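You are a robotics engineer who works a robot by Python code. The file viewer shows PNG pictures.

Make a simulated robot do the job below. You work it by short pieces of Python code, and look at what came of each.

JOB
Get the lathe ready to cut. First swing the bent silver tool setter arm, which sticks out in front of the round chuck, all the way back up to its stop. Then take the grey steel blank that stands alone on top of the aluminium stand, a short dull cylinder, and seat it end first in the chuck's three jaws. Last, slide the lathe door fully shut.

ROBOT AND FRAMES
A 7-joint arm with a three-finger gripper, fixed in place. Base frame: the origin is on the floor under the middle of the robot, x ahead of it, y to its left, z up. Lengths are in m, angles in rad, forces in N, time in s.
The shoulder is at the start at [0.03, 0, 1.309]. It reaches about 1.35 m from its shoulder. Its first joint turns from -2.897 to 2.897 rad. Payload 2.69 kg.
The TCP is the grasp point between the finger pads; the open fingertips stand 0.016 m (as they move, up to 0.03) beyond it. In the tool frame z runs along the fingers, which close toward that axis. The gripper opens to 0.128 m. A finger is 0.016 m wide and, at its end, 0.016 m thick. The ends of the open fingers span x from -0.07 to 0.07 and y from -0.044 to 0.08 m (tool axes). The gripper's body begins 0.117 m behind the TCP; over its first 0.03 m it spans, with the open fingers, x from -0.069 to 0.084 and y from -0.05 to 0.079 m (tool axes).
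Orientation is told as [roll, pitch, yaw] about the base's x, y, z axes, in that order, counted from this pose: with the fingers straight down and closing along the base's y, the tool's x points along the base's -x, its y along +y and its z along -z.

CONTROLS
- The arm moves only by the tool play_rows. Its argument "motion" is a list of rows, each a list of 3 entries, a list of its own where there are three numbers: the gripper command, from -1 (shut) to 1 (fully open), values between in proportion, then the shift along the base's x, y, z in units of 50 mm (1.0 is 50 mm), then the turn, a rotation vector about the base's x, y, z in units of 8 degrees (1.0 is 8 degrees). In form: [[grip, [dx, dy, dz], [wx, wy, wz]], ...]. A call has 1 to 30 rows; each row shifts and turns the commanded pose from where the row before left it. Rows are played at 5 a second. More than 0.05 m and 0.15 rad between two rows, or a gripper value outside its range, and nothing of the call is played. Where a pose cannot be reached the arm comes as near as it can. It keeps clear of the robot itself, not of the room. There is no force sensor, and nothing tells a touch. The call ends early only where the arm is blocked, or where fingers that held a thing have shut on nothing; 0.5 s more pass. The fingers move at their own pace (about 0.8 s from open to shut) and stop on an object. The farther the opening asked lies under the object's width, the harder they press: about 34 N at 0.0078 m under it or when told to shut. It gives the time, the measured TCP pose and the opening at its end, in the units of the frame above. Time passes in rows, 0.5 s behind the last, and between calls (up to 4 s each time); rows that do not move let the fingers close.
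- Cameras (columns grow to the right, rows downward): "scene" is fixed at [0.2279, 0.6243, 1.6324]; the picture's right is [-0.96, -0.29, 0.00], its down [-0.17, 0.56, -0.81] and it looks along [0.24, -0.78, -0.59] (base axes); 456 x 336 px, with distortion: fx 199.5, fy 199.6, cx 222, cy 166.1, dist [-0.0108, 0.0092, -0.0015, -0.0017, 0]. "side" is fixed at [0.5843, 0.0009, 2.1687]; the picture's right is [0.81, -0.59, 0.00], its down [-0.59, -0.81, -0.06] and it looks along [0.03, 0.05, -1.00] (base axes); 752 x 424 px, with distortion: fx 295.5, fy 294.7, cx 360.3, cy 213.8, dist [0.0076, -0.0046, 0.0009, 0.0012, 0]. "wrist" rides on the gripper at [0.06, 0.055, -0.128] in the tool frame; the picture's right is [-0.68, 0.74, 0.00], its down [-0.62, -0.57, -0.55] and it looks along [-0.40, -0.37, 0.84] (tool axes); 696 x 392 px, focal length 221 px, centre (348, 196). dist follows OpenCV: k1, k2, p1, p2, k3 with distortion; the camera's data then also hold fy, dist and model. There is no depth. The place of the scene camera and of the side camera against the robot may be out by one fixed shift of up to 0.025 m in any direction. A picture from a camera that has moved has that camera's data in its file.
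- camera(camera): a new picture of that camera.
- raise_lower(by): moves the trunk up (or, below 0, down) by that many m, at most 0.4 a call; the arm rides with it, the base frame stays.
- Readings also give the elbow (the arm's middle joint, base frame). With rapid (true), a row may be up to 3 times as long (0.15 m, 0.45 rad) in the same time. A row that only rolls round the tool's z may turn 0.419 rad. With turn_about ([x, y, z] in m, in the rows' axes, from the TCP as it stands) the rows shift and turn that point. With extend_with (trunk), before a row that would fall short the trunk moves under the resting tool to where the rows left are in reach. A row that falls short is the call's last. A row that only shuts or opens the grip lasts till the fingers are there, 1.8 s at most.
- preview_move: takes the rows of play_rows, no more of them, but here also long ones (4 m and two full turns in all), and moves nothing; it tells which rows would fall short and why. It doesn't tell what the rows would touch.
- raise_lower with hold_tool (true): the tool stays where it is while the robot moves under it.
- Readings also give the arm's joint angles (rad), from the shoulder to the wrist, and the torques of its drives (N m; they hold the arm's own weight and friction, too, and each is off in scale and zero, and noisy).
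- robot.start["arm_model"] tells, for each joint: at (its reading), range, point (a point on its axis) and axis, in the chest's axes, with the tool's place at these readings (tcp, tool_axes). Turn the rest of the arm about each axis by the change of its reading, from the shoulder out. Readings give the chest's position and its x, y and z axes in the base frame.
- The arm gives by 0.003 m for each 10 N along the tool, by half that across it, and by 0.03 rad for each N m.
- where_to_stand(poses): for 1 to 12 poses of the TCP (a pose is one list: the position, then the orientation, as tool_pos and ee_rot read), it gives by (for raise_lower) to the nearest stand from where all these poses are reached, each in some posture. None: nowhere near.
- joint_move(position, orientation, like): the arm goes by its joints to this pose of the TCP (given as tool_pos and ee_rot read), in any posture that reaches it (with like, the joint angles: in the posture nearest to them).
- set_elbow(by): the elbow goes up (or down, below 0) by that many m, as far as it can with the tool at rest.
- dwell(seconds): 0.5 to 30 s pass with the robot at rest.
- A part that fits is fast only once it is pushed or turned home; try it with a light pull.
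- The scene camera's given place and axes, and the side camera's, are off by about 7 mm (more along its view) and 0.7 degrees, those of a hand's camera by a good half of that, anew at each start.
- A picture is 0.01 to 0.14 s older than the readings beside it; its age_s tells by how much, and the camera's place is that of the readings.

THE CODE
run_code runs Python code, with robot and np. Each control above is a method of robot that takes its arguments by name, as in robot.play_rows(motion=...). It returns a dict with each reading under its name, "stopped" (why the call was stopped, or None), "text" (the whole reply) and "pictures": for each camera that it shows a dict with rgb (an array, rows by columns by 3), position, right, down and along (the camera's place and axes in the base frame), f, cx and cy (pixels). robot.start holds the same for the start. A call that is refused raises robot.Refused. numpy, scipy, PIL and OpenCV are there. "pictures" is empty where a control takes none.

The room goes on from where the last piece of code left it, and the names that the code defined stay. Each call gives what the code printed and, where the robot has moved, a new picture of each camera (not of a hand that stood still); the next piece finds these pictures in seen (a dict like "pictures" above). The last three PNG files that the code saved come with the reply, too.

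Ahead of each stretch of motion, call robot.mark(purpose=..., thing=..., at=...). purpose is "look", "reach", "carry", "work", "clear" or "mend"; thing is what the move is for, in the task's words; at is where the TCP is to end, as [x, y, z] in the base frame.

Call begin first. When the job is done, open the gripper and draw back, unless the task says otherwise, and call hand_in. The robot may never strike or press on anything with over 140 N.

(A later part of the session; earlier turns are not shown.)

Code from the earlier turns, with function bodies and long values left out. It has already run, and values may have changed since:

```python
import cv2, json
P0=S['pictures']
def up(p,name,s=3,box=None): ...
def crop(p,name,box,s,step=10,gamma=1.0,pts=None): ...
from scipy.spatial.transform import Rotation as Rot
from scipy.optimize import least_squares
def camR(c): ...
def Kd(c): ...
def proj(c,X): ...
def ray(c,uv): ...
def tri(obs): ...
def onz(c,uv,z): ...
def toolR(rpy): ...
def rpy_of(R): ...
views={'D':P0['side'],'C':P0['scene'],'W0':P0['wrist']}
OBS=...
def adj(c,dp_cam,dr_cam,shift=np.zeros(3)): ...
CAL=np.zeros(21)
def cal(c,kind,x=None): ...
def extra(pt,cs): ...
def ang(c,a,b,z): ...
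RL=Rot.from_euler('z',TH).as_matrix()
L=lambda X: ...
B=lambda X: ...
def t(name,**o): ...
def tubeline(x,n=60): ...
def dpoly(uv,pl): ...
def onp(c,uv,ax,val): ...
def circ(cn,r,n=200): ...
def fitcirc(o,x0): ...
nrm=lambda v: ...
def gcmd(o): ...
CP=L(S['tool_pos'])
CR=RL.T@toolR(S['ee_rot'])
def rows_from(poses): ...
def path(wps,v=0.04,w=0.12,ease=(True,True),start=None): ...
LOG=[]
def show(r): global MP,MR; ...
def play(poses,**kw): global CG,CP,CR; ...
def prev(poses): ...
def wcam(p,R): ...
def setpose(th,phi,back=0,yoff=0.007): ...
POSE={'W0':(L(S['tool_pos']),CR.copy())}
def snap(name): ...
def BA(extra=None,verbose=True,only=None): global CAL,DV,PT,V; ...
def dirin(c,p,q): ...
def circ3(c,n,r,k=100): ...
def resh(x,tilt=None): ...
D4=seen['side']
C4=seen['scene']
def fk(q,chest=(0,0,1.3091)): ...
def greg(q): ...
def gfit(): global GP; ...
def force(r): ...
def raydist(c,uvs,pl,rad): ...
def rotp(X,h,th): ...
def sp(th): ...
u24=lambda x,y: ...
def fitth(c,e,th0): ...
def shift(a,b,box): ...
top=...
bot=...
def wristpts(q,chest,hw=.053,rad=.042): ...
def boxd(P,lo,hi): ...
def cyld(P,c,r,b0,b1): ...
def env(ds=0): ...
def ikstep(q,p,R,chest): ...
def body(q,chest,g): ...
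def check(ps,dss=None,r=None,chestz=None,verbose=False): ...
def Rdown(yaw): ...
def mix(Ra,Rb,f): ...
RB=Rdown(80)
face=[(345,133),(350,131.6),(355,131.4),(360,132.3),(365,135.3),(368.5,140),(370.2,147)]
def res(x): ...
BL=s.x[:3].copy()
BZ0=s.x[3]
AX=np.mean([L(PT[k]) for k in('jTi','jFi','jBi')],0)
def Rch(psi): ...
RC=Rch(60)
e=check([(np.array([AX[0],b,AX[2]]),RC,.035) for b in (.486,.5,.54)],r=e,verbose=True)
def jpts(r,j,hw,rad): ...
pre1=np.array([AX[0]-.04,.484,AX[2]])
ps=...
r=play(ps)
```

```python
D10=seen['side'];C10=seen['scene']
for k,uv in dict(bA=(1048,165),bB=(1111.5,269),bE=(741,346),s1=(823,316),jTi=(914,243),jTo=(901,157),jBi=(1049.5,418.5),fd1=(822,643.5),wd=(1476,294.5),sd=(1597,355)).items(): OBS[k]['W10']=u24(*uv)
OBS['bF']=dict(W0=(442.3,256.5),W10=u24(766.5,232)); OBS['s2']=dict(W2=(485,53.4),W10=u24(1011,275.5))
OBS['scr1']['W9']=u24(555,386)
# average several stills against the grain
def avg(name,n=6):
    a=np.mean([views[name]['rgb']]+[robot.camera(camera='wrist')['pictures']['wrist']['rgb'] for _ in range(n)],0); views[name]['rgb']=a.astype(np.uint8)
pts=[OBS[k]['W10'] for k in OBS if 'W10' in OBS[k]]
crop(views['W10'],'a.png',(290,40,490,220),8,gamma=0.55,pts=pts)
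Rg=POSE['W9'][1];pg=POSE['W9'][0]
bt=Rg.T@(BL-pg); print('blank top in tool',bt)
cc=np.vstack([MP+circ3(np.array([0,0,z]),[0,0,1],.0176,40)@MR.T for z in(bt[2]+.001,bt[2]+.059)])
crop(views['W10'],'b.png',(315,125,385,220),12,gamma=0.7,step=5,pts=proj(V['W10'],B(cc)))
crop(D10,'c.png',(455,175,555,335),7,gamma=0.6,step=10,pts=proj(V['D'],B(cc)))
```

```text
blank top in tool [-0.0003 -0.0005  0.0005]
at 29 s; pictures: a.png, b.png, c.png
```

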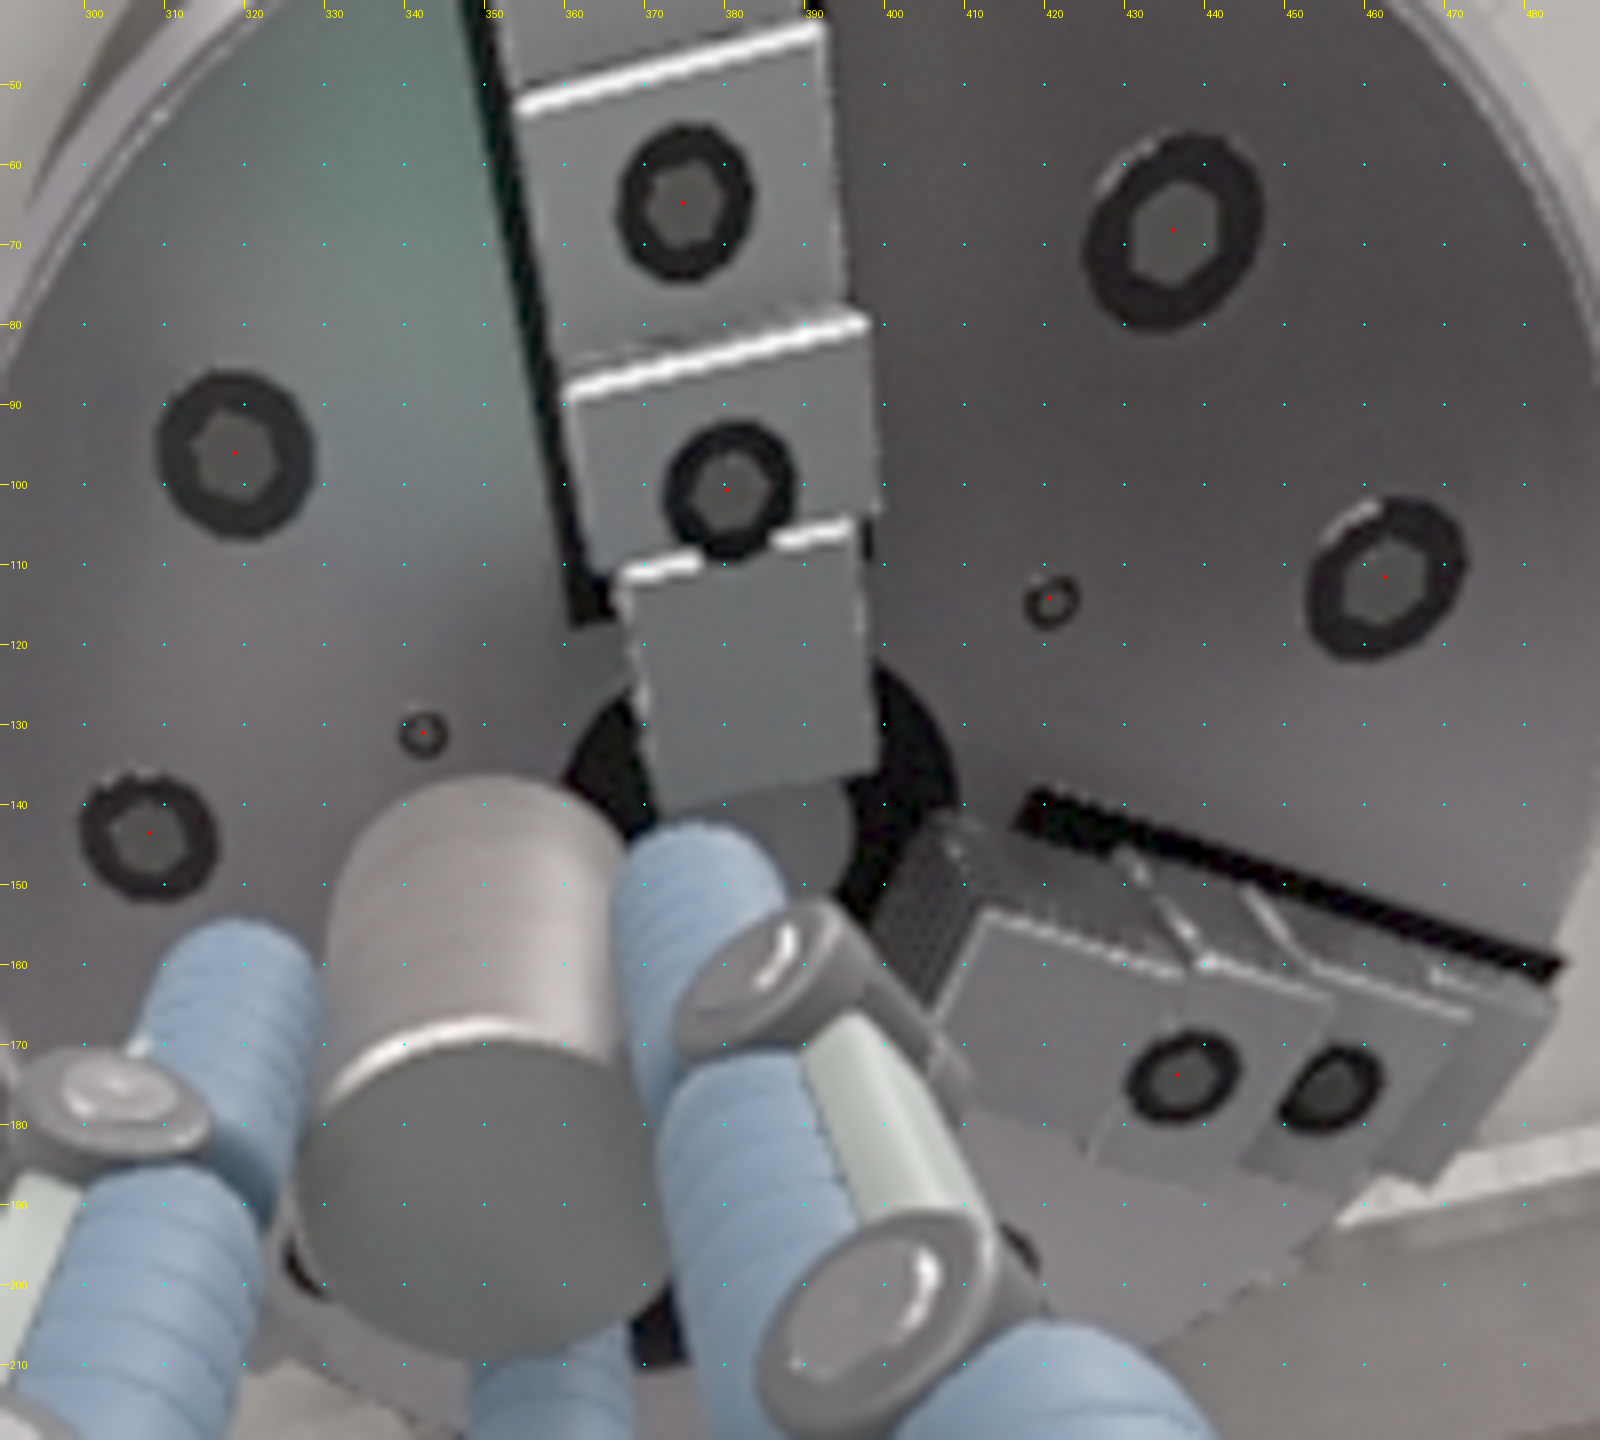

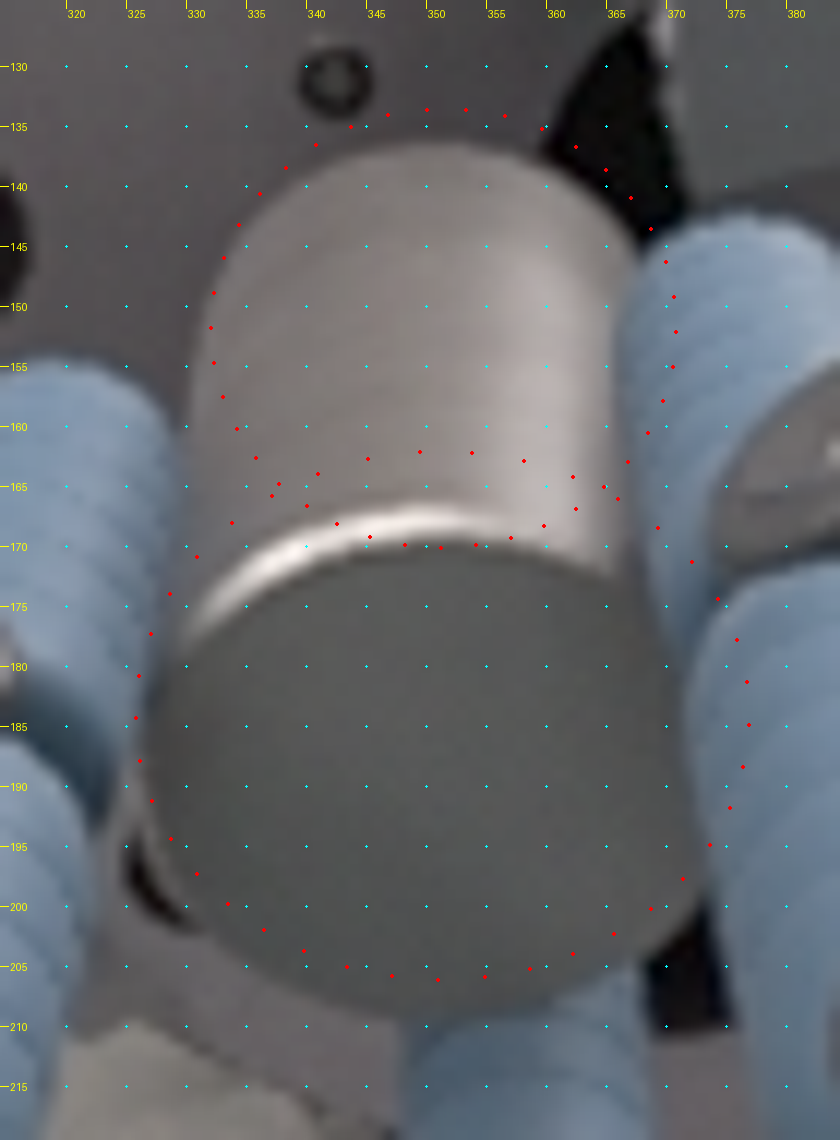

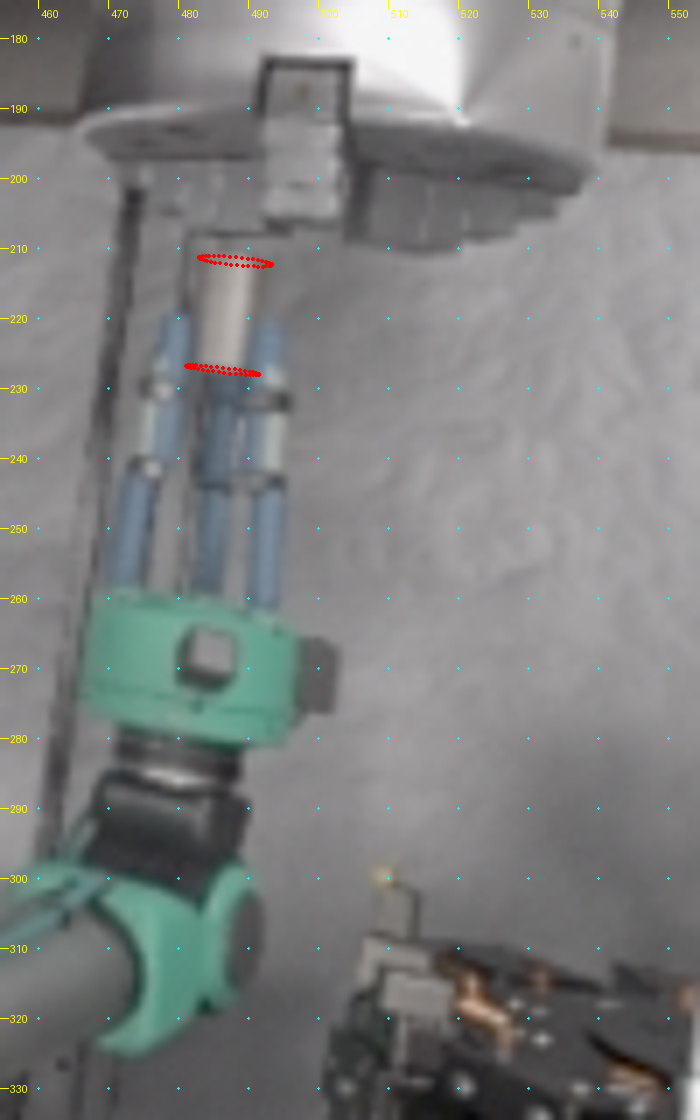

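```python
for k,uv in dict(bA=(436.3,68.5),bB=(462.6,111.8),bE=(308.1,144.1),bF=(319,96.4),s1=(342.4,131.3),s2=(420.9,114.7),jTi=(380.7,100.8),jTo=(375.1,64.9),jBi=(437.4,174.1)).items(): OBS[k]['W10']=uv
HB_far=[(331.2,151),(333.2,145.8),(336.5,141.7),(340,139.1),(345,137),(350.5,136.3),(356,137),(360,138.4),(364,141.2),(367.3,144.7)]
HB_near=[(326.3,191),(328,197),(332,202.7),(337,206.2),(342,208.4),(350,209.6),(356,209.1),(362,207.4),(368,204.2),(372.5,199.5)]
HB_face=[(330,179),(335,174.6),(340,171.8),(345,170.1),(351,169.4),(358,170.2),(364,172.2)]
def cres(c,uvs,cen,n,r):
    # miss of each pixel's ray from a circle, in px
    o=L(c['position']);K,d=Kd(c);m=cv2.undistortPoints(np.array(uvs,float)[:,None],K,d)[:,0];D_=L(np.c_[m,np.ones(len(m))]@camR(c))
    s=((cen-o)@n)/(D_@n);X=o+D_*s[:,None];return (np.linalg.norm(X-cen,axis=1)-r)/s*c['f']
CH={'bA':(0,60,1),'bB':(0,60,-1),'bC':(0,300,1),'bE':(0,180,1),'bF':(0,180,-1),'s1':(1,180,0),'s2':(1,60,0),'jTi':(2,120,0),'jFi':(2,240,0),'jBi':(2,0,0),'jTo':(3,120,0),'jFo':(3,240,0)}
def chuckpt(y,k):
    g,an,sg=CH[k];a=np.radians(an)+sg*y[6];rr=y[7+g];d=[0,y[11],y[12],y[13]][g]
    return y[:3]+Rot.from_rotvec(y[3:6]).apply([rr*np.cos(a),d,rr*np.sin(a)])
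Y=np.r_[.914,.603,1.087,0,0,0,.3,.089,.049,.056,.084,0,-.04,-.028, BL,BZ0,.0176,.001, 0,0,0,0,0]
HELD=['W10']
def BA2():
    global CAL,PT,V,DV,Y
    names=[k for k in OBS if k not in CH and k!='blank']; wv=[v for v in views if v[0]=='W']; n0=21+6*len(wv); n1=n0+len(Y)
    alln=names+list(CH)
    X0=[tri([(cal(views[v],v),uv) for v,uv in OBS[k].items()])[0] for k in names]
    sig=np.r_[[.013]*3,.004,.004,.007,[.008]*3,.004,.004,.007,[.008]*3,.0025,.0025,.004,[.006]*3,([.0006]*3+[.0015]*3)*len(wv)]
    byv={v:([i for i,k in enumerate(alln) if v in OBS[k]],np.array([OBS[k][v] for k in alln if v in OBS[k]])) for v in views}
    def cams(x):
        cs={v:cal(views[v],v,x) for v in views}; raw=dict(cs)
        for i,v in enumerate(wv): cs[v]=adj(cs[v],x[21+6*i:24+6*i],x[24+6*i:27+6*i])
        return cs,raw
    def res(x):
        cs,raw=cams(x); r=[x[:n0]/sig]; y=x[n0:n1]; X=np.vstack([x[n1:].reshape(-1,3),B([chuckpt(y,k) for k in CH])])
        for v,(ix,uv) in byv.items():
            if ix: r.append(((proj(cs[v],X[ix])-uv)/0.3).ravel())
        pt=dict(zip(alln,X)); r.append(extra(pt,cs)); b=y[14:]; ez=np.array([0,0,1.])
        for o,z,rr in ((top,b[2]-b[5],b[4]),(bot,b[3]+b[5],b[4]),({'W8':face},b[2],b[4]-b[5])):
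            for v,ps in o.items(): r.append(cres(cs[v],ps,np.array([b[0],b[1],z]),ez,rr)/(.3 if v[0]=='W' else .7))
        r.append([(b[3]-pt['st0'][2])/.001]); ln=b[2]-b[3]
        p,R=POSE['W10']; n=R@nrm([b[9],b[10],1]); c0=p+R@b[6:9]
        for ps,z,rr in ((HB_far,ln-b[5],b[4]),(HB_near,b[5],b[4]),(HB_face,0,b[4]-b[5])): r.append(cres(raw['W10'],ps,c0+n*z,n,rr)/.3)
        r.append([b[6]/.0005,b[7]/.0005,b[9]/.008,b[10]/.008,(POSE['W9'][0][2]-b[8]-b[2])/.0008])
        return np.concatenate(r)
    s=least_squares(res,np.r_[CAL,np.zeros(n0-21),Y,np.ravel(X0)],loss='soft_l1',f_scale=1.5,x_scale=0.01,max_nfev=40)
    CAL=s.x[:21];Y=s.x[n0:n1];V,_=cams(s.x);DV=dict(zip(wv,s.x[21:n0].reshape(-1,6)));PT.update(zip(names,s.x[n1:].reshape(-1,3)))
    sd=np.sqrt(np.diag(np.linalg.inv(s.jac.T@s.jac)))
    print('cost',s.cost,'handeye',CAL[15:],sd[15:21]);print('chuck',Y[:14],sd[n0:n0+6]);print('blank',Y[14:],sd[n0+14:n1]);print({v:DV[v] for v in wv[-3:]})
    for v in HELD:
        print(v,{k:np.round(proj(V[v],B(chuckpt(Y,k)))[0]-OBS[k][v],1).tolist() for k in CH if v in OBS[k]})
        p,R=POSE[v]; c0=cal(views[v],v); c1=V[v]; M=RL.T@camR(c1).T@camR(c0)@RL; b=Y[14:]
        n=M@R@nrm([b[9],b[10],1]); e=L(c1['position'])+M@(p+R@b[6:9]-L(c0['position']))+n*(b[2]-b[3])
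        Rc=Rot.from_rotvec(Y[3:6]).as_matrix(); print(' blank end from chuck centre',Rc.T@(e-Y[:3]),'axis',Rc.T@n)
    return Rc.T@(e-Y[:3]),Rc.T@n
import time;t0=time.time();eb,nb=BA2();print(time.time()-t0)
Rc=Rot.from_rotvec(Y[3:6]).as_matrix()
for nm,an,o in [('T1',120,dict(W3=(466,66.5),W2=(442.3,54.5),W10=(371.7,141.3))),('T2',120,dict(W3=(483,80.5),W10=(399.3,136))),('B2',0,dict(W3=(476,95),W2=(452.5,79),W10=(412.7,153.3)))]:
    X=Rc.T@(t(nm,**o)-Y[:3]);a=np.radians(an);print('  radial',X[0]*np.cos(a)+X[2]*np.sin(a),'side',-X[0]*np.sin(a)+X[2]*np.cos(a),'axial',X[1])
```

```text
cost 55.83756603686109 handeye [-0.0013 -0.0018 -0.0001  0.0086  0.0074  0.0033] [0.0006 0.0007 0.0009 0.0014 0.0013 0.0011]
chuck [ 0.9148  0.6042  1.086   0.0001  0.0013 -0.0085  0.313   0.0886  0.0502
  0.0564  0.0836 -0.0002 -0.0401 -0.028 ] [0.0009 0.0009 0.0007 0.0024 0.0019 0.0026]
blank [ 0.1958  0.7551  0.8632  0.803   0.0175  0.0011 -0.0006 -0.0006  0.0004
  0.0186  0.0015] [0.0008 0.0007 0.0013 0.0015 0.0002 0.0002 0.0006 0.0006 0.0011 0.0045
 0.0041]
{'W8': array([-0.0001,  0.0001,  0.0001, -0.0001, -0.0007, -0.0001]), 'W9': array([ 0.    ,  0.    ,  0.    ,  0.0001, -0.0001,  0.    ]), 'W10': array([-0.0002, -0.0003,  0.0003, -0.0004,  0.0009, -0.0008])}
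W10 {'bA': [-0.0, 0.1], 'bB': [-0.2, 0.3], 'bE': [0.1, -0.1], 'bF': [-0.1, -0.1], 's1': [0.2, -0.1], 's2': [0.1, -0.0], 'jTi': [-0.0, -0.0], 'jBi': [-0.0, 0.1], 'jTo': [-0.0, -0.1]}
 blank end from chuck centre [-0.0402 -0.0601  0.0007] axis [-0.0228  0.9997  0.0022]
4.06705379486084
T1 [0.8925 0.566  1.0976] [array([-0.2,  0.3]), array([ 0.1, -0.4]), array([ 0.1, -0.1])]
  radial 0.02101449579268815 side 0.013258962402610198 axial -0.03835780039880176
T2 [0.9154 0.5648 1.1106] [array([0.4, 0.1]), array([-0.2,  0.3])]
  radial 0.02086778210929151 side -0.013096794901281577 axial -0.0393966017903559
B2 [0.9352 0.5633 1.0993] [array([ 0.4, -0. ]), array([-0.6, -0. ]), array([0.1, 0. ])]
  radial 0.02080221619567457 side 0.013337661082375048 axial -0.040729097910979645
at 29 s; pictures: none, as the robot has not moved
```

```python
END=np.array([0,0,.0606])
RI=Rot.from_rotvec([-.002,0,-.019]).as_matrix()@Rot.from_rotvec([0,.004,0]).as_matrix()@RC
Eend=CP+CR@END-Rc@eb+np.array([.0005,-.0005,.0004])   # commanded end point at home
nI=Rc[:,1]
def ins(d,g=0): return (Eend+nI*d-RI@END,RI,g)
print(ins(0)[0])
ps=path([(ins(-.055)[0]-[.008,0,0],mix(RC,RI,.8),0),ins(-.048)],v=.02)
r=play(ps); snap('W11'); print(force(r))
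pts=proj(V['W11'],B([chuckpt(Y,k) for k in CH])); print(dict(zip(CH,np.round(pts,1).tolist())))
crop(views['W11'],'a.png',(240,30,470,220),7,gamma=0.55,pts=np.vstack([pts,HB_far,HB_near]))
crop(robot.camera(camera='side')['pictures']['side'],'c.png',(455,175,555,335),7,gamma=0.6,step=10)
```

```text
[0.9141 0.5433 1.0863]
t 30.8 stopped None tcp [0.9136 0.4965 1.0871] err mm [-0.2  1.2  0.8] rot err [-0.0021  0.0005 -0.0029] gap 0.0343
 q [0.56, 0.972, 0.698, 0.627, 1.726, 1.391, -0.211] tau [0.51, -60.78, -34.22, -18.21, 2.43, 2.35, -0.42] elbow [0.5073 0.126  1.3905] chest z 1.3085
[-1.5 -1.2  3.9  0.8 -0.1 -0.2]
{'bA': [398.2, 55.2], 'bB': [430.1, 102.5], 'bC': [384.6, 196.0], 'bE': [269.3, 139.8], 'bF': [275.2, 87.5], 's1': [304.6, 125.2], 's2': [386.4, 105.9], 'jTi': [335.0, 89.7], 'jFi': [310.4, 187.7], 'jBi': [404.4, 169.1], 'jTo': [326.9, 50.2], 'jFo': [295.9, 195.9]}
at 31 s; pictures: scene, wrist, side, a.png, c.png
```

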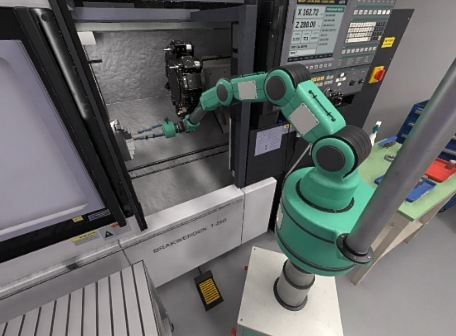

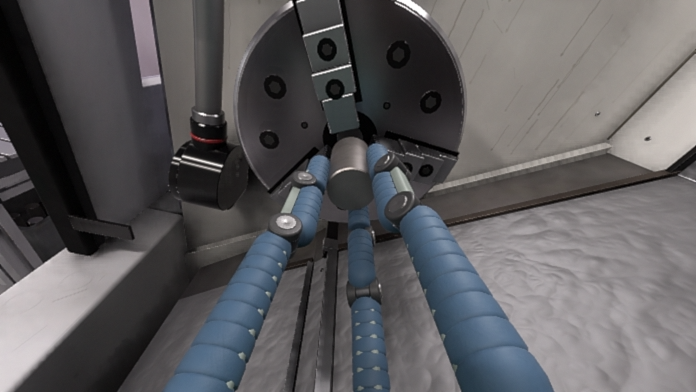

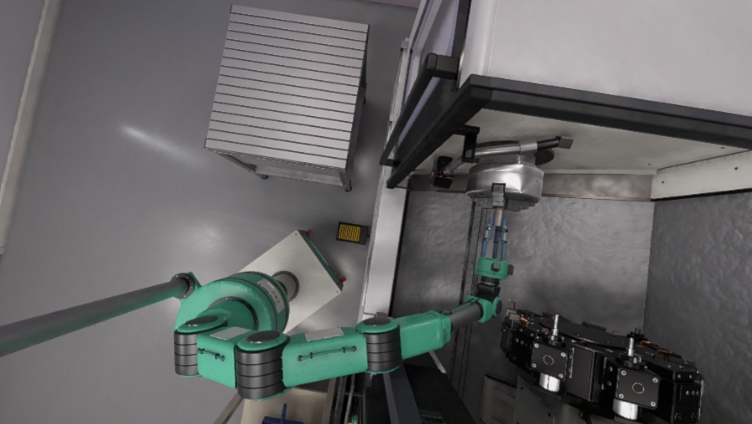

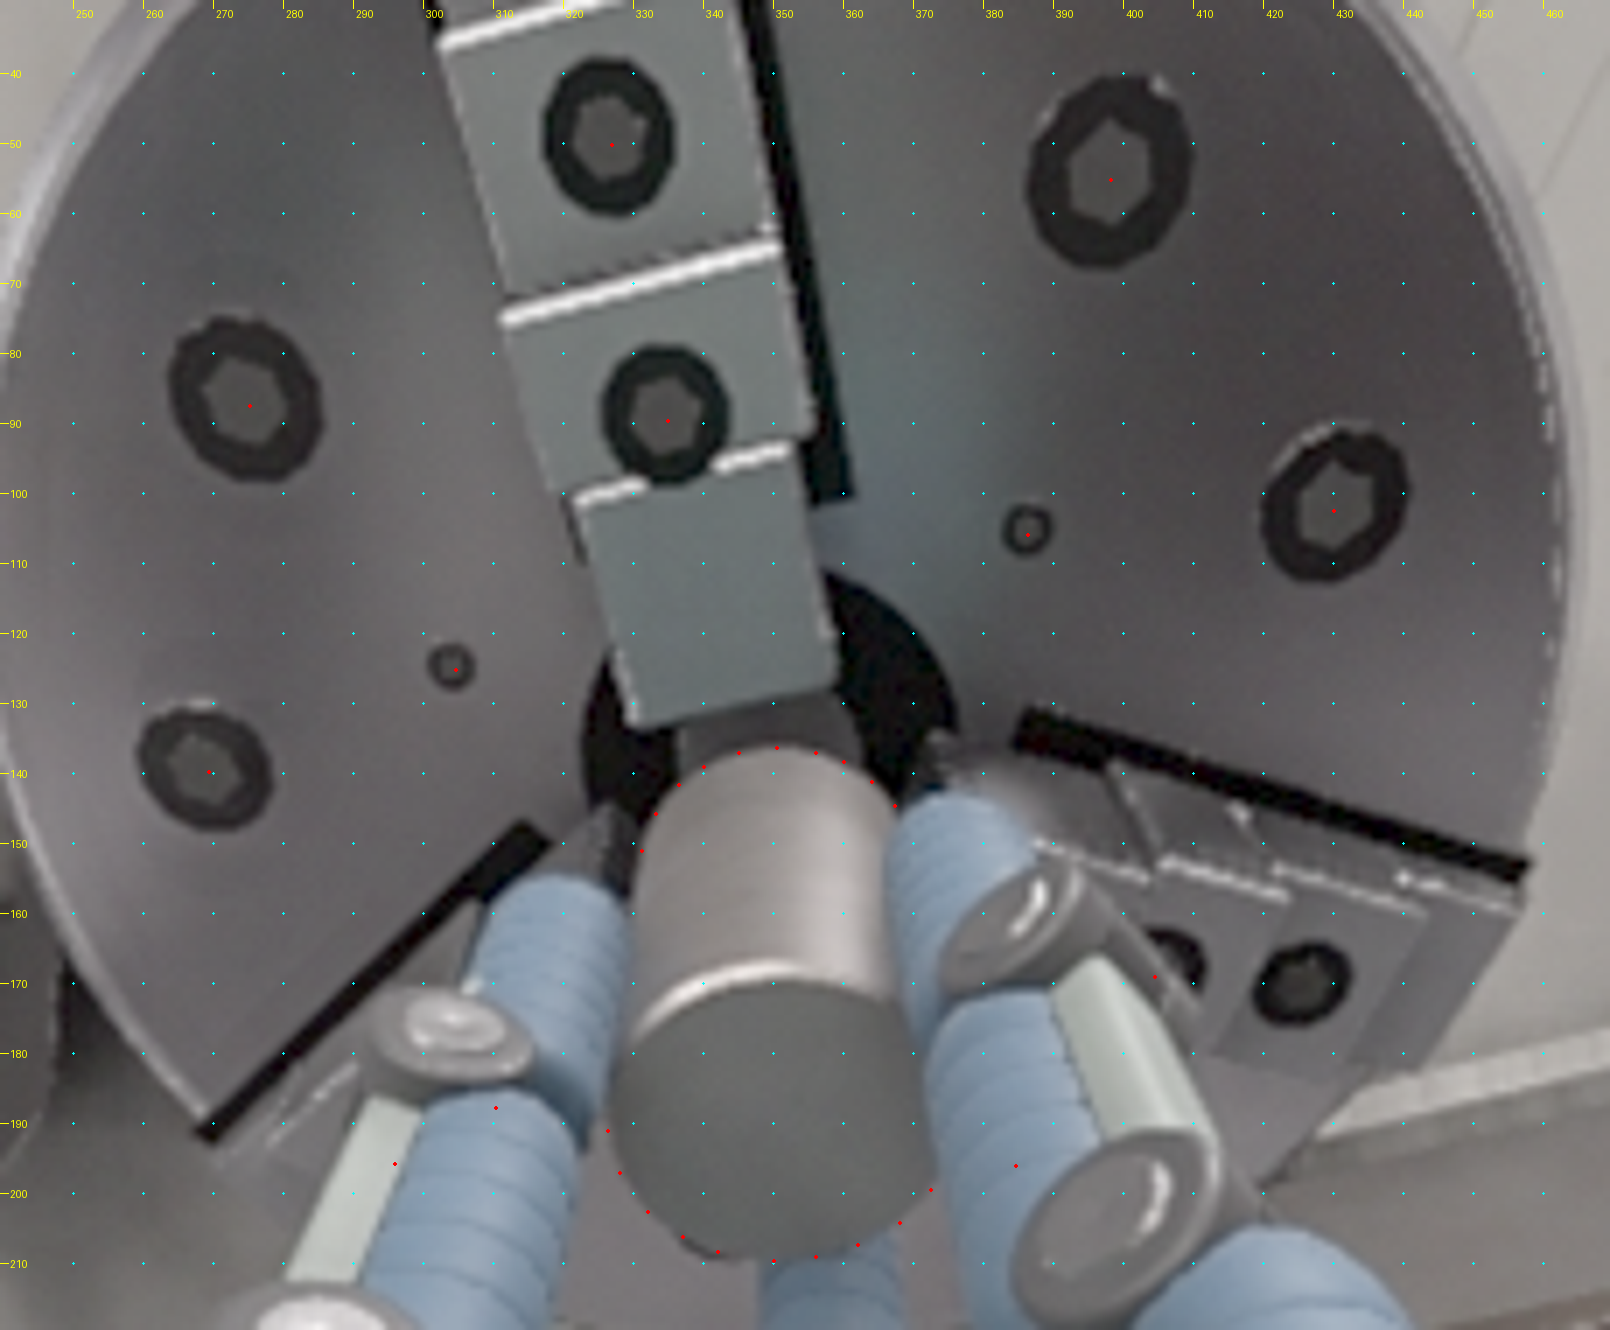

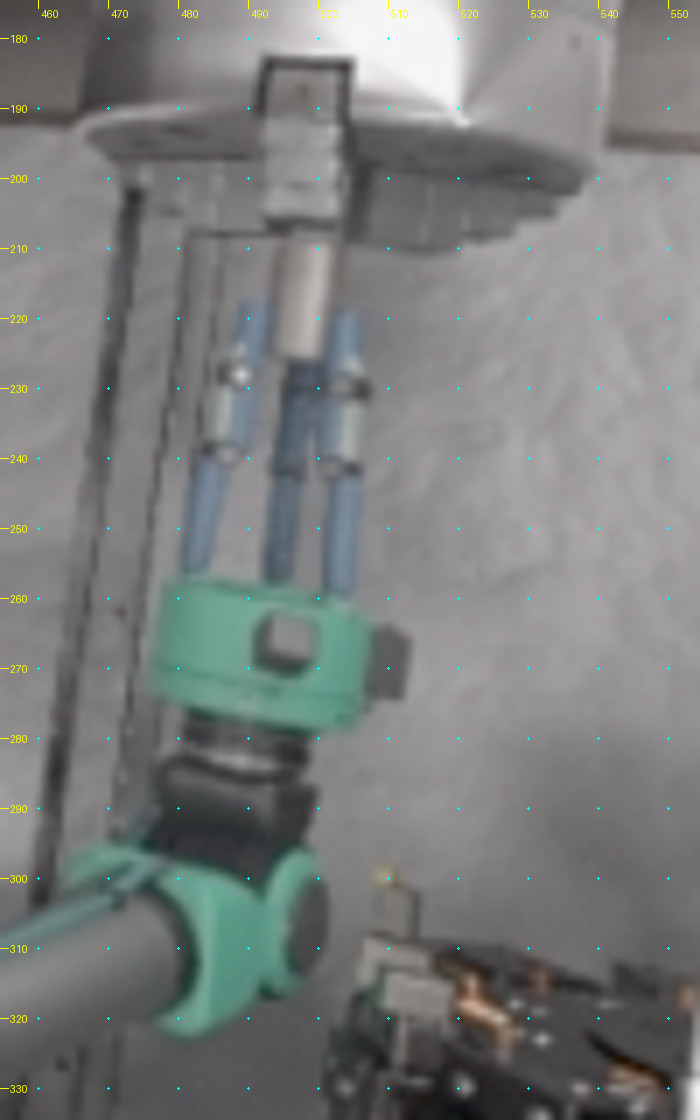

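```python
for k,uv in dict(bA=(398,54),bB=(430,101.8),bE=(268.7,139.3),bF=(274.5,86.7),s1=(304,124.8),s2=(386.3,105.2),jTi=(334.5,88.6),jTo=(326.5,49)).items(): OBS[k]['W11']=uv
HELD.append('W11'); eb,nb=BA2(); Rc=Rot.from_rotvec(Y[3:6]).as_matrix(); nI=Rc[:,1]
assert np.hypot(eb[0],eb[2])<.003
Eend=CP+CR@END-Rc@eb; print(ins(0)[0])
r=play([ins(d) for d in (-.044,-.038,-.030,-.022,-.014,-.007,-.002,.002,.005,.008)]); print(force(r)); snap('W12')
pts=proj(V['W12'],B([chuckpt(Y,k) for k in CH]))
crop(views['W12'],'a.png',(230,30,480,240),6,gamma=0.55,pts=np.vstack([pts,HB_near,HB_face]))
```

```text
cost 57.23519245350232 handeye [-0.0013 -0.0017 -0.      0.0085  0.0073  0.0031] [0.0006 0.0006 0.0008 0.0013 0.0013 0.0011]
chuck [ 0.9145  0.6038  1.0862  0.0002  0.0014 -0.008   0.3133  0.0885  0.0502
  0.0564  0.0835 -0.0003 -0.04   -0.0279] [0.0008 0.0008 0.0006 0.0023 0.0016 0.0023]
blank [ 0.1959  0.755   0.8633  0.8031  0.0175  0.0011 -0.0006 -0.0007  0.0003
  0.0182  0.0015] [0.0008 0.0007 0.0012 0.0015 0.0002 0.0002 0.0006 0.0006 0.0011 0.0045
 0.004 ]
{'W9': array([ 0.    ,  0.    ,  0.    ,  0.0001, -0.0001,  0.    ]), 'W10': array([-0.0003, -0.0005,  0.0001, -0.0006,  0.001 , -0.0008]), 'W11': array([ 0.0001,  0.0001,  0.0005,  0.0002, -0.0003, -0.0003])}
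W10 {'bA': [-0.0, 0.1], 'bB': [-0.2, 0.3], 'bE': [0.0, -0.0], 'bF': [-0.1, -0.1], 's1': [0.1, -0.1], 's2': [0.1, -0.1], 'jTi': [-0.0, -0.1], 'jBi': [-0.0, 0.1], 'jTo': [-0.0, -0.1]}
 blank end from chuck centre [-0.0402 -0.0599  0.0007] axis [-0.0222  0.9998  0.0021]
W11 {'bA': [0.0, 0.2], 'bB': [0.1, -0.0], 'bE': [0.0, -0.0], 'bF': [0.0, -0.0], 's1': [0.1, -0.2], 's2': [-0.1, -0.0], 'jTi': [0.0, 0.1], 'jTo': [-0.1, 0.0]}
 blank end from chuck centre [ 0.0004 -0.0465  0.    ] axis [-0.0007  1.      0.0061]
[0.9138 0.5418 1.0863]
t 33.0 stopped None tcp [0.9148 0.541  1.0872] err mm [ 1.  -8.7  0.9] rot err [-0.0021  0.0005  0.0031] gap 0.0343
 q [0.511, 1.011, 0.663, 0.597, 1.752, 1.354, -0.19] tau [-13.89, -64.22, -37.85, -21.18, 3.22, 1.76, -0.43] elbow [0.5066 0.1545 1.3828] chest z 1.3084
[ 1.9 16.8  4.4  0.8 -0.1 -0.2]
at 33 s; pictures: scene, wrist, side, a.png
```

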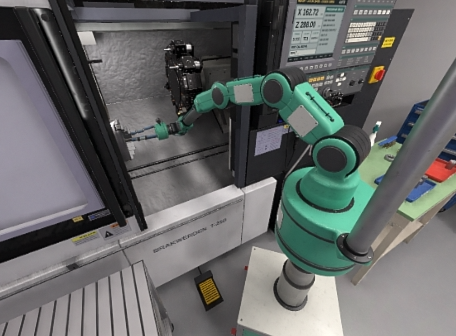

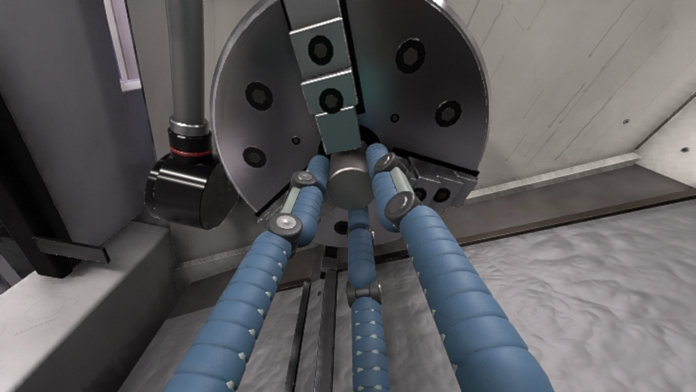

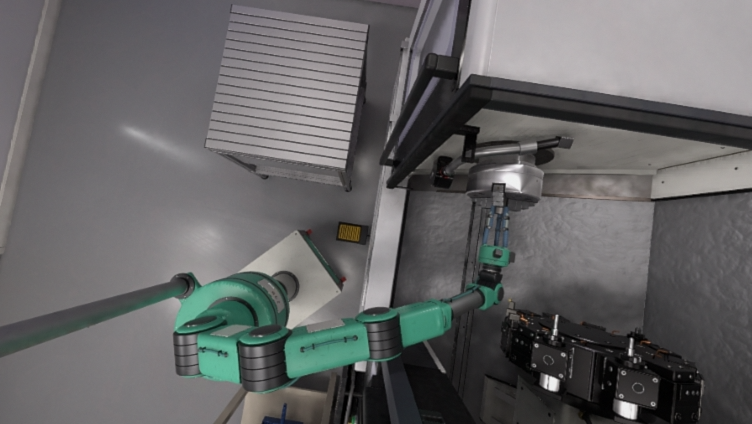

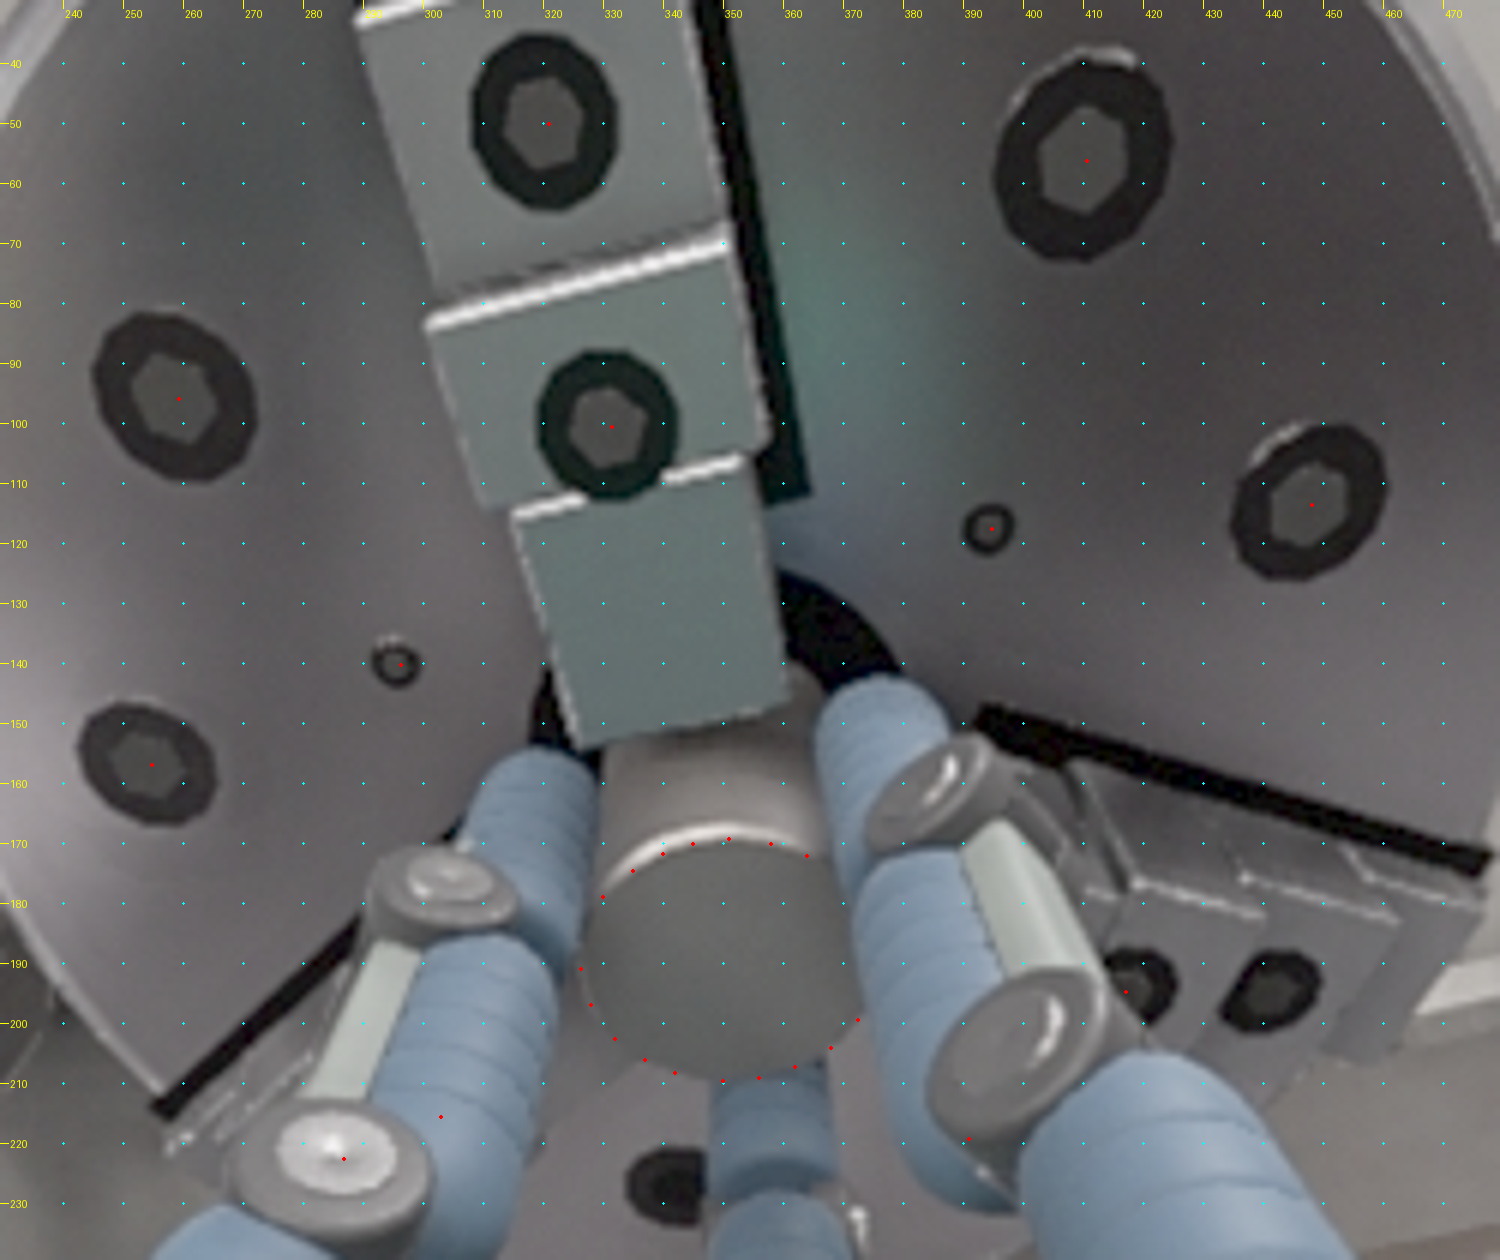

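```python
robot.mark(purpose='work',thing='grey steel blank',at=B(ins(0)[0]).tolist())
r=play([ins(.012),ins(.015)]); print(force(r)); snap('W13')
for nm,bx in dict(jaw=(305,80,365,150),bB=(430,95,465,130),bF=(240,75,278,115),blank=(332,160,365,212)).items(): print(nm,shift(views['W12'],views['W13'],bx))
```

```text
t 33.6 stopped None tcp [0.9147 0.5411 1.0871] err mm [  0.9 -15.7   0.8] rot err [-0.003   0.0015  0.0036] gap 0.0343
 q [0.511, 1.011, 0.663, 0.599, 1.752, 1.353, -0.19] tau [-25.0, -64.14, -38.63, -21.88, 3.21, 1.6, -0.47] elbow [0.5066 0.1545 1.3828] chest z 1.3102
[ 2.4 29.6  3.5  0.9 -0.1 -0.3]
jaw [-0.0048 -0.0375]
bB [ 0.0402 -0.0688]
bF [-0.1184 -0.002 ]
blank [-0.0299  0.1177]
at 34 s; pictures: scene, wrist, side
```

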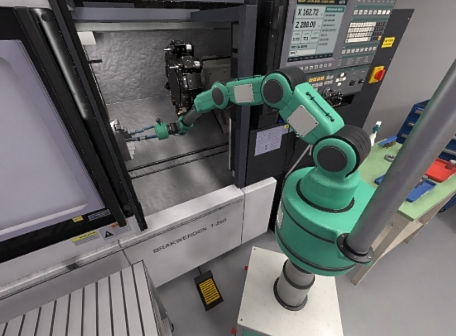

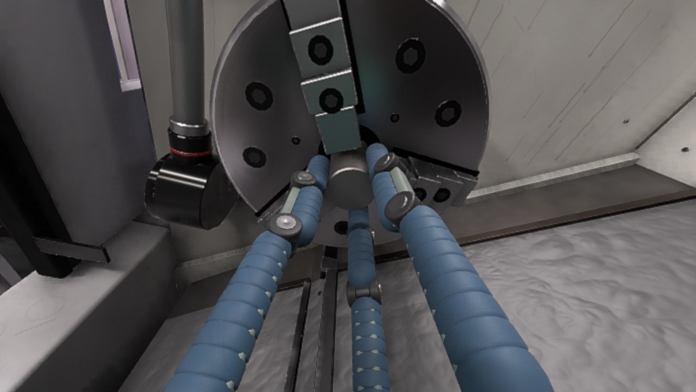

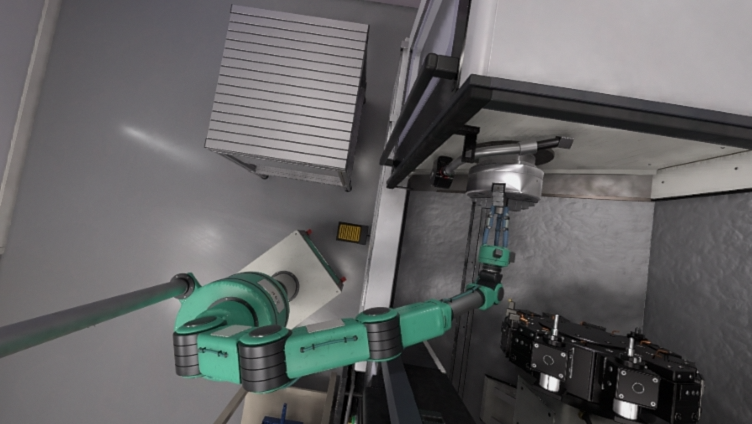

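```python
r=play([ins(.006),ins(-.002),ins(-.006)]); print(force(r)); snap('W14')
for nm,bx in dict(jaw=(305,80,365,150),bB=(430,95,465,130),bF=(240,75,278,115),blank=(332,160,365,212)).items(): print(nm,shift(views['W12'],views['W14'],bx))
pts=proj(V['W14'],B([chuckpt(Y,k) for k in CH]))
crop(views['W14'],'a.png',(230,30,480,240),6,gamma=0.55,pts=np.vstack([pts,HB_near,HB_face]))
```

```text
t 34.5 stopped None tcp [0.9144 0.5357 1.0884] err mm [ 0.7 -0.   2.1] rot err [-0.003  -0.0005 -0.0014] gap 0.0343
 q [0.517, 0.995, 0.674, 0.611, 1.752, 1.356, -0.201] tau [-0.53, -60.9, -34.83, -18.79, 2.36, 2.38, -0.42] elbow [0.5065 0.1474 1.3851] chest z 1.3078
[-1.3 -0.1  3.6  0.8 -0.1 -0.1]
jaw [2.15   0.6445]
bB [-1.4768  0.247 ]
bF [3.6875 0.5366]
blank [0.291  0.0655]
at 35 s; pictures: scene, wrist, side, a.png
```

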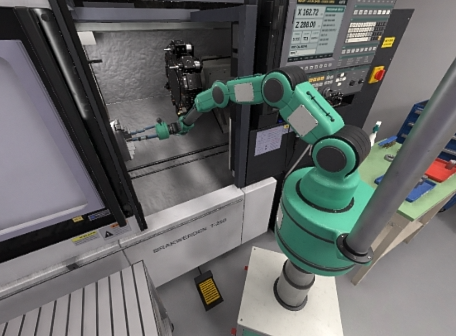

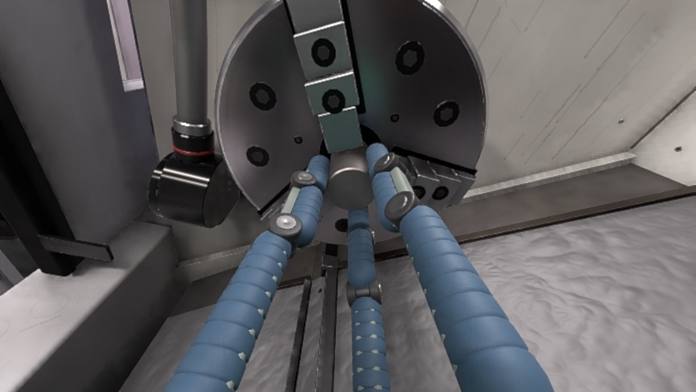

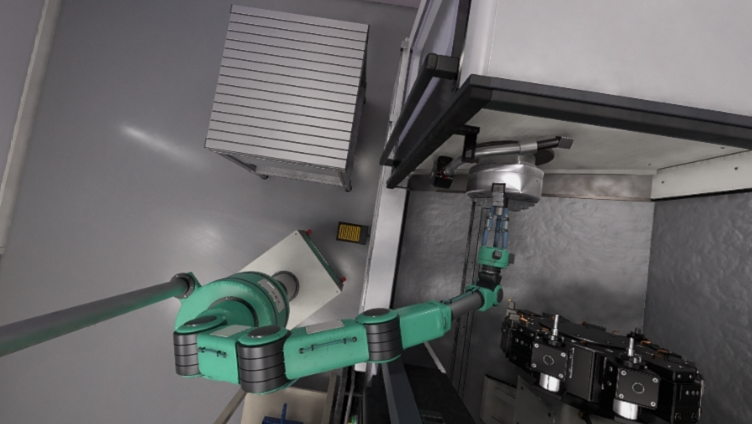

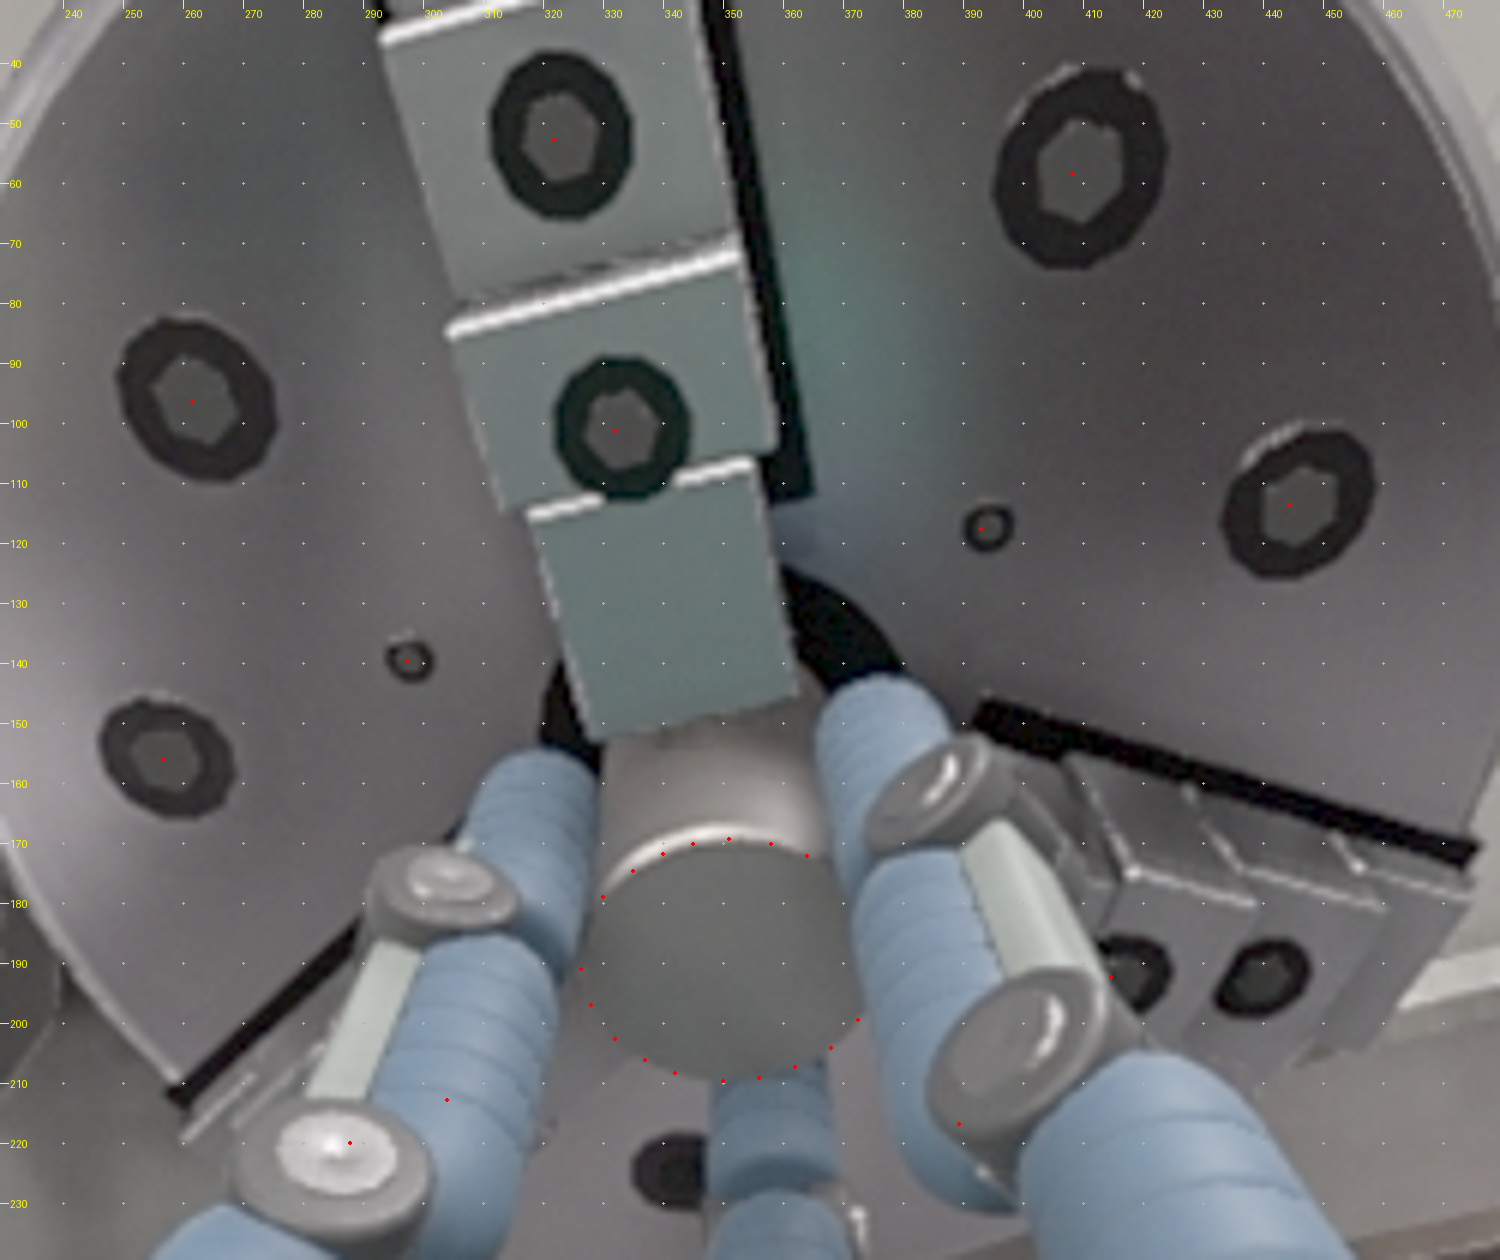

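```python
for k,uv in dict(bA=(409.9,56),bB=(447.6,113.3),bE=(254,156.8),bF=(258.5,95.7),s1=(295.5,140.3),s2=(394.3,117.7),jTi=(330.6,100.4),jTo=(320.2,49.8)).items(): OBS[k]['W12']=uv
HELD.append('W12'); BA2(); Rc=Rot.from_rotvec(Y[3:6]).as_matrix()
disc={'W3':[(472,45.8),(466,46.7),(461,50),(458.6,56),(460.5,62),(465,65.5)],'W2':[(448,37),(442,39.3),(438.5,45),(439.3,50),(442,53)],'W10':[(395,138.5),(396.3,144),(394,150.5)],'W11':[(359.5,130),(362,134.5),(363,138.5),(336.3,134),(336,139)]}
ringo={'W3':[(479,34.2),(470,34.5),(460,37.5),(453,42),(451,66),(457,71),(463,73.8)],'W2':[(453,27),(445,27.5),(438,30.7),(433.5,34),(432,53),(437,58),(443,61.5)],'W10':[(400,122.5),(405.5,128),(409,136),(360,137),(363,131),(368,126)],'W11':[(359,111.5),(367,115.5),(373,123),(376.3,132),(326.5,123.5),(323,131),(322.7,138)]}
for o in (disc,ringo):
    s=least_squares(lambda x:np.concatenate([cres(V[v],ps,Y[:3]+Rc[:,1]*x[0],Rc[:,1],x[1]) for v,ps in o.items()]),[0,.02],x_scale=.01);print(s.x,np.round(s.fun,1))
g=lambda n:views[n]['rgb'].astype(float).mean(2)
for n in ('W10','W11','W12','W13','W14'):
    pr=g(n)[163:174,345:353].mean(1);w=np.clip(pr-np.linspace(pr[0],pr[-1],len(pr)),0,None)**2;print(n,163+(w*np.arange(len(w))).sum()/w.sum())
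```

```text
cost 58.23146778008826 handeye [-0.0014 -0.0017  0.0001  0.0084  0.0072  0.0031] [0.0006 0.0006 0.0008 0.0013 0.0013 0.0011]
chuck [ 0.9143  0.6037  1.0863  0.0001  0.0016 -0.0079  0.3132  0.0885  0.0501
  0.0563  0.0834 -0.0004 -0.04   -0.0279] [0.0008 0.0007 0.0005 0.0023 0.0015 0.0021]
blank [ 0.1958  0.755   0.8633  0.803   0.0175  0.0011 -0.0006 -0.0007  0.0004
  0.0182  0.0015] [0.0008 0.0007 0.0012 0.0014 0.0002 0.0002 0.0006 0.0006 0.001  0.0045
 0.004 ]
{'W12': array([ 0.0003,  0.    ,  0.0001,  0.0001, -0.0005, -0.    ]), 'W13': array([-0.,  0.,  0.,  0., -0.,  0.]), 'W14': array([-0.,  0., -0.,  0.,  0., -0.])}
W10 {'bA': [-0.0, 0.0], 'bB': [-0.2, 0.3], 'bE': [-0.0, -0.1], 'bF': [-0.1, -0.1], 's1': [0.1, -0.1], 's2': [0.1, -0.0], 'jTi': [-0.0, -0.1], 'jBi': [-0.0, 0.1], 'jTo': [-0.0, -0.1]}
 blank end from chuck centre [-0.0401 -0.0597  0.0006] axis [-0.0222  0.9998  0.0022]
W11 {'bA': [0.0, 0.1], 'bB': [0.0, -0.0], 'bE': [0.0, -0.0], 'bF': [0.0, -0.0], 's1': [0.1, -0.2], 's2': [-0.1, -0.0], 'jTi': [0.0, 0.1], 'jTo': [-0.1, 0.0]}
 blank end from chuck centre [ 0.0004 -0.0463 -0.    ] axis [-0.0007  1.      0.0062]
W12 {'bA': [0.1, 0.0], 'bB': [-0.1, 0.1], 'bE': [0.0, 0.1], 'bF': [0.0, 0.0], 's1': [0.1, -0.1], 's2': [-0.0, -0.1], 'jTi': [0.0, -0.0], 'jTo': [-0.1, 0.0]}
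 blank end from chuck centre [ 0.0012 -0.0019  0.0004] axis [-0.0065  1.      0.0063]
[-0.0006  0.0148] [ 0.1  0.6  0.6 -0.1 -0.1  0.3  0.  -0.   0.   0.3  0.4 -0.5 -0.2 -0.
 -0.7 -0.6 -0.   0.2 -0. ]
[0.0001 0.0292] [-0.2 -0.2 -0.   0.3 -0.6 -0.3  0.3 -0.1 -0.2 -0.7 -0.3 -0.5 -0.5  0.3
  0.4  0.4  0.4 -0.1 -0.1 -0.6  0.3  0.7  0.3  0.3 -0.3  0.3  0. ]
W10 168.10982314119067
W11 168.09416713897133
W12 168.12270445851485
W13 168.2410100844122
W14 168.28396939507874
at 35 s; pictures: none, as the robot has not moved
```

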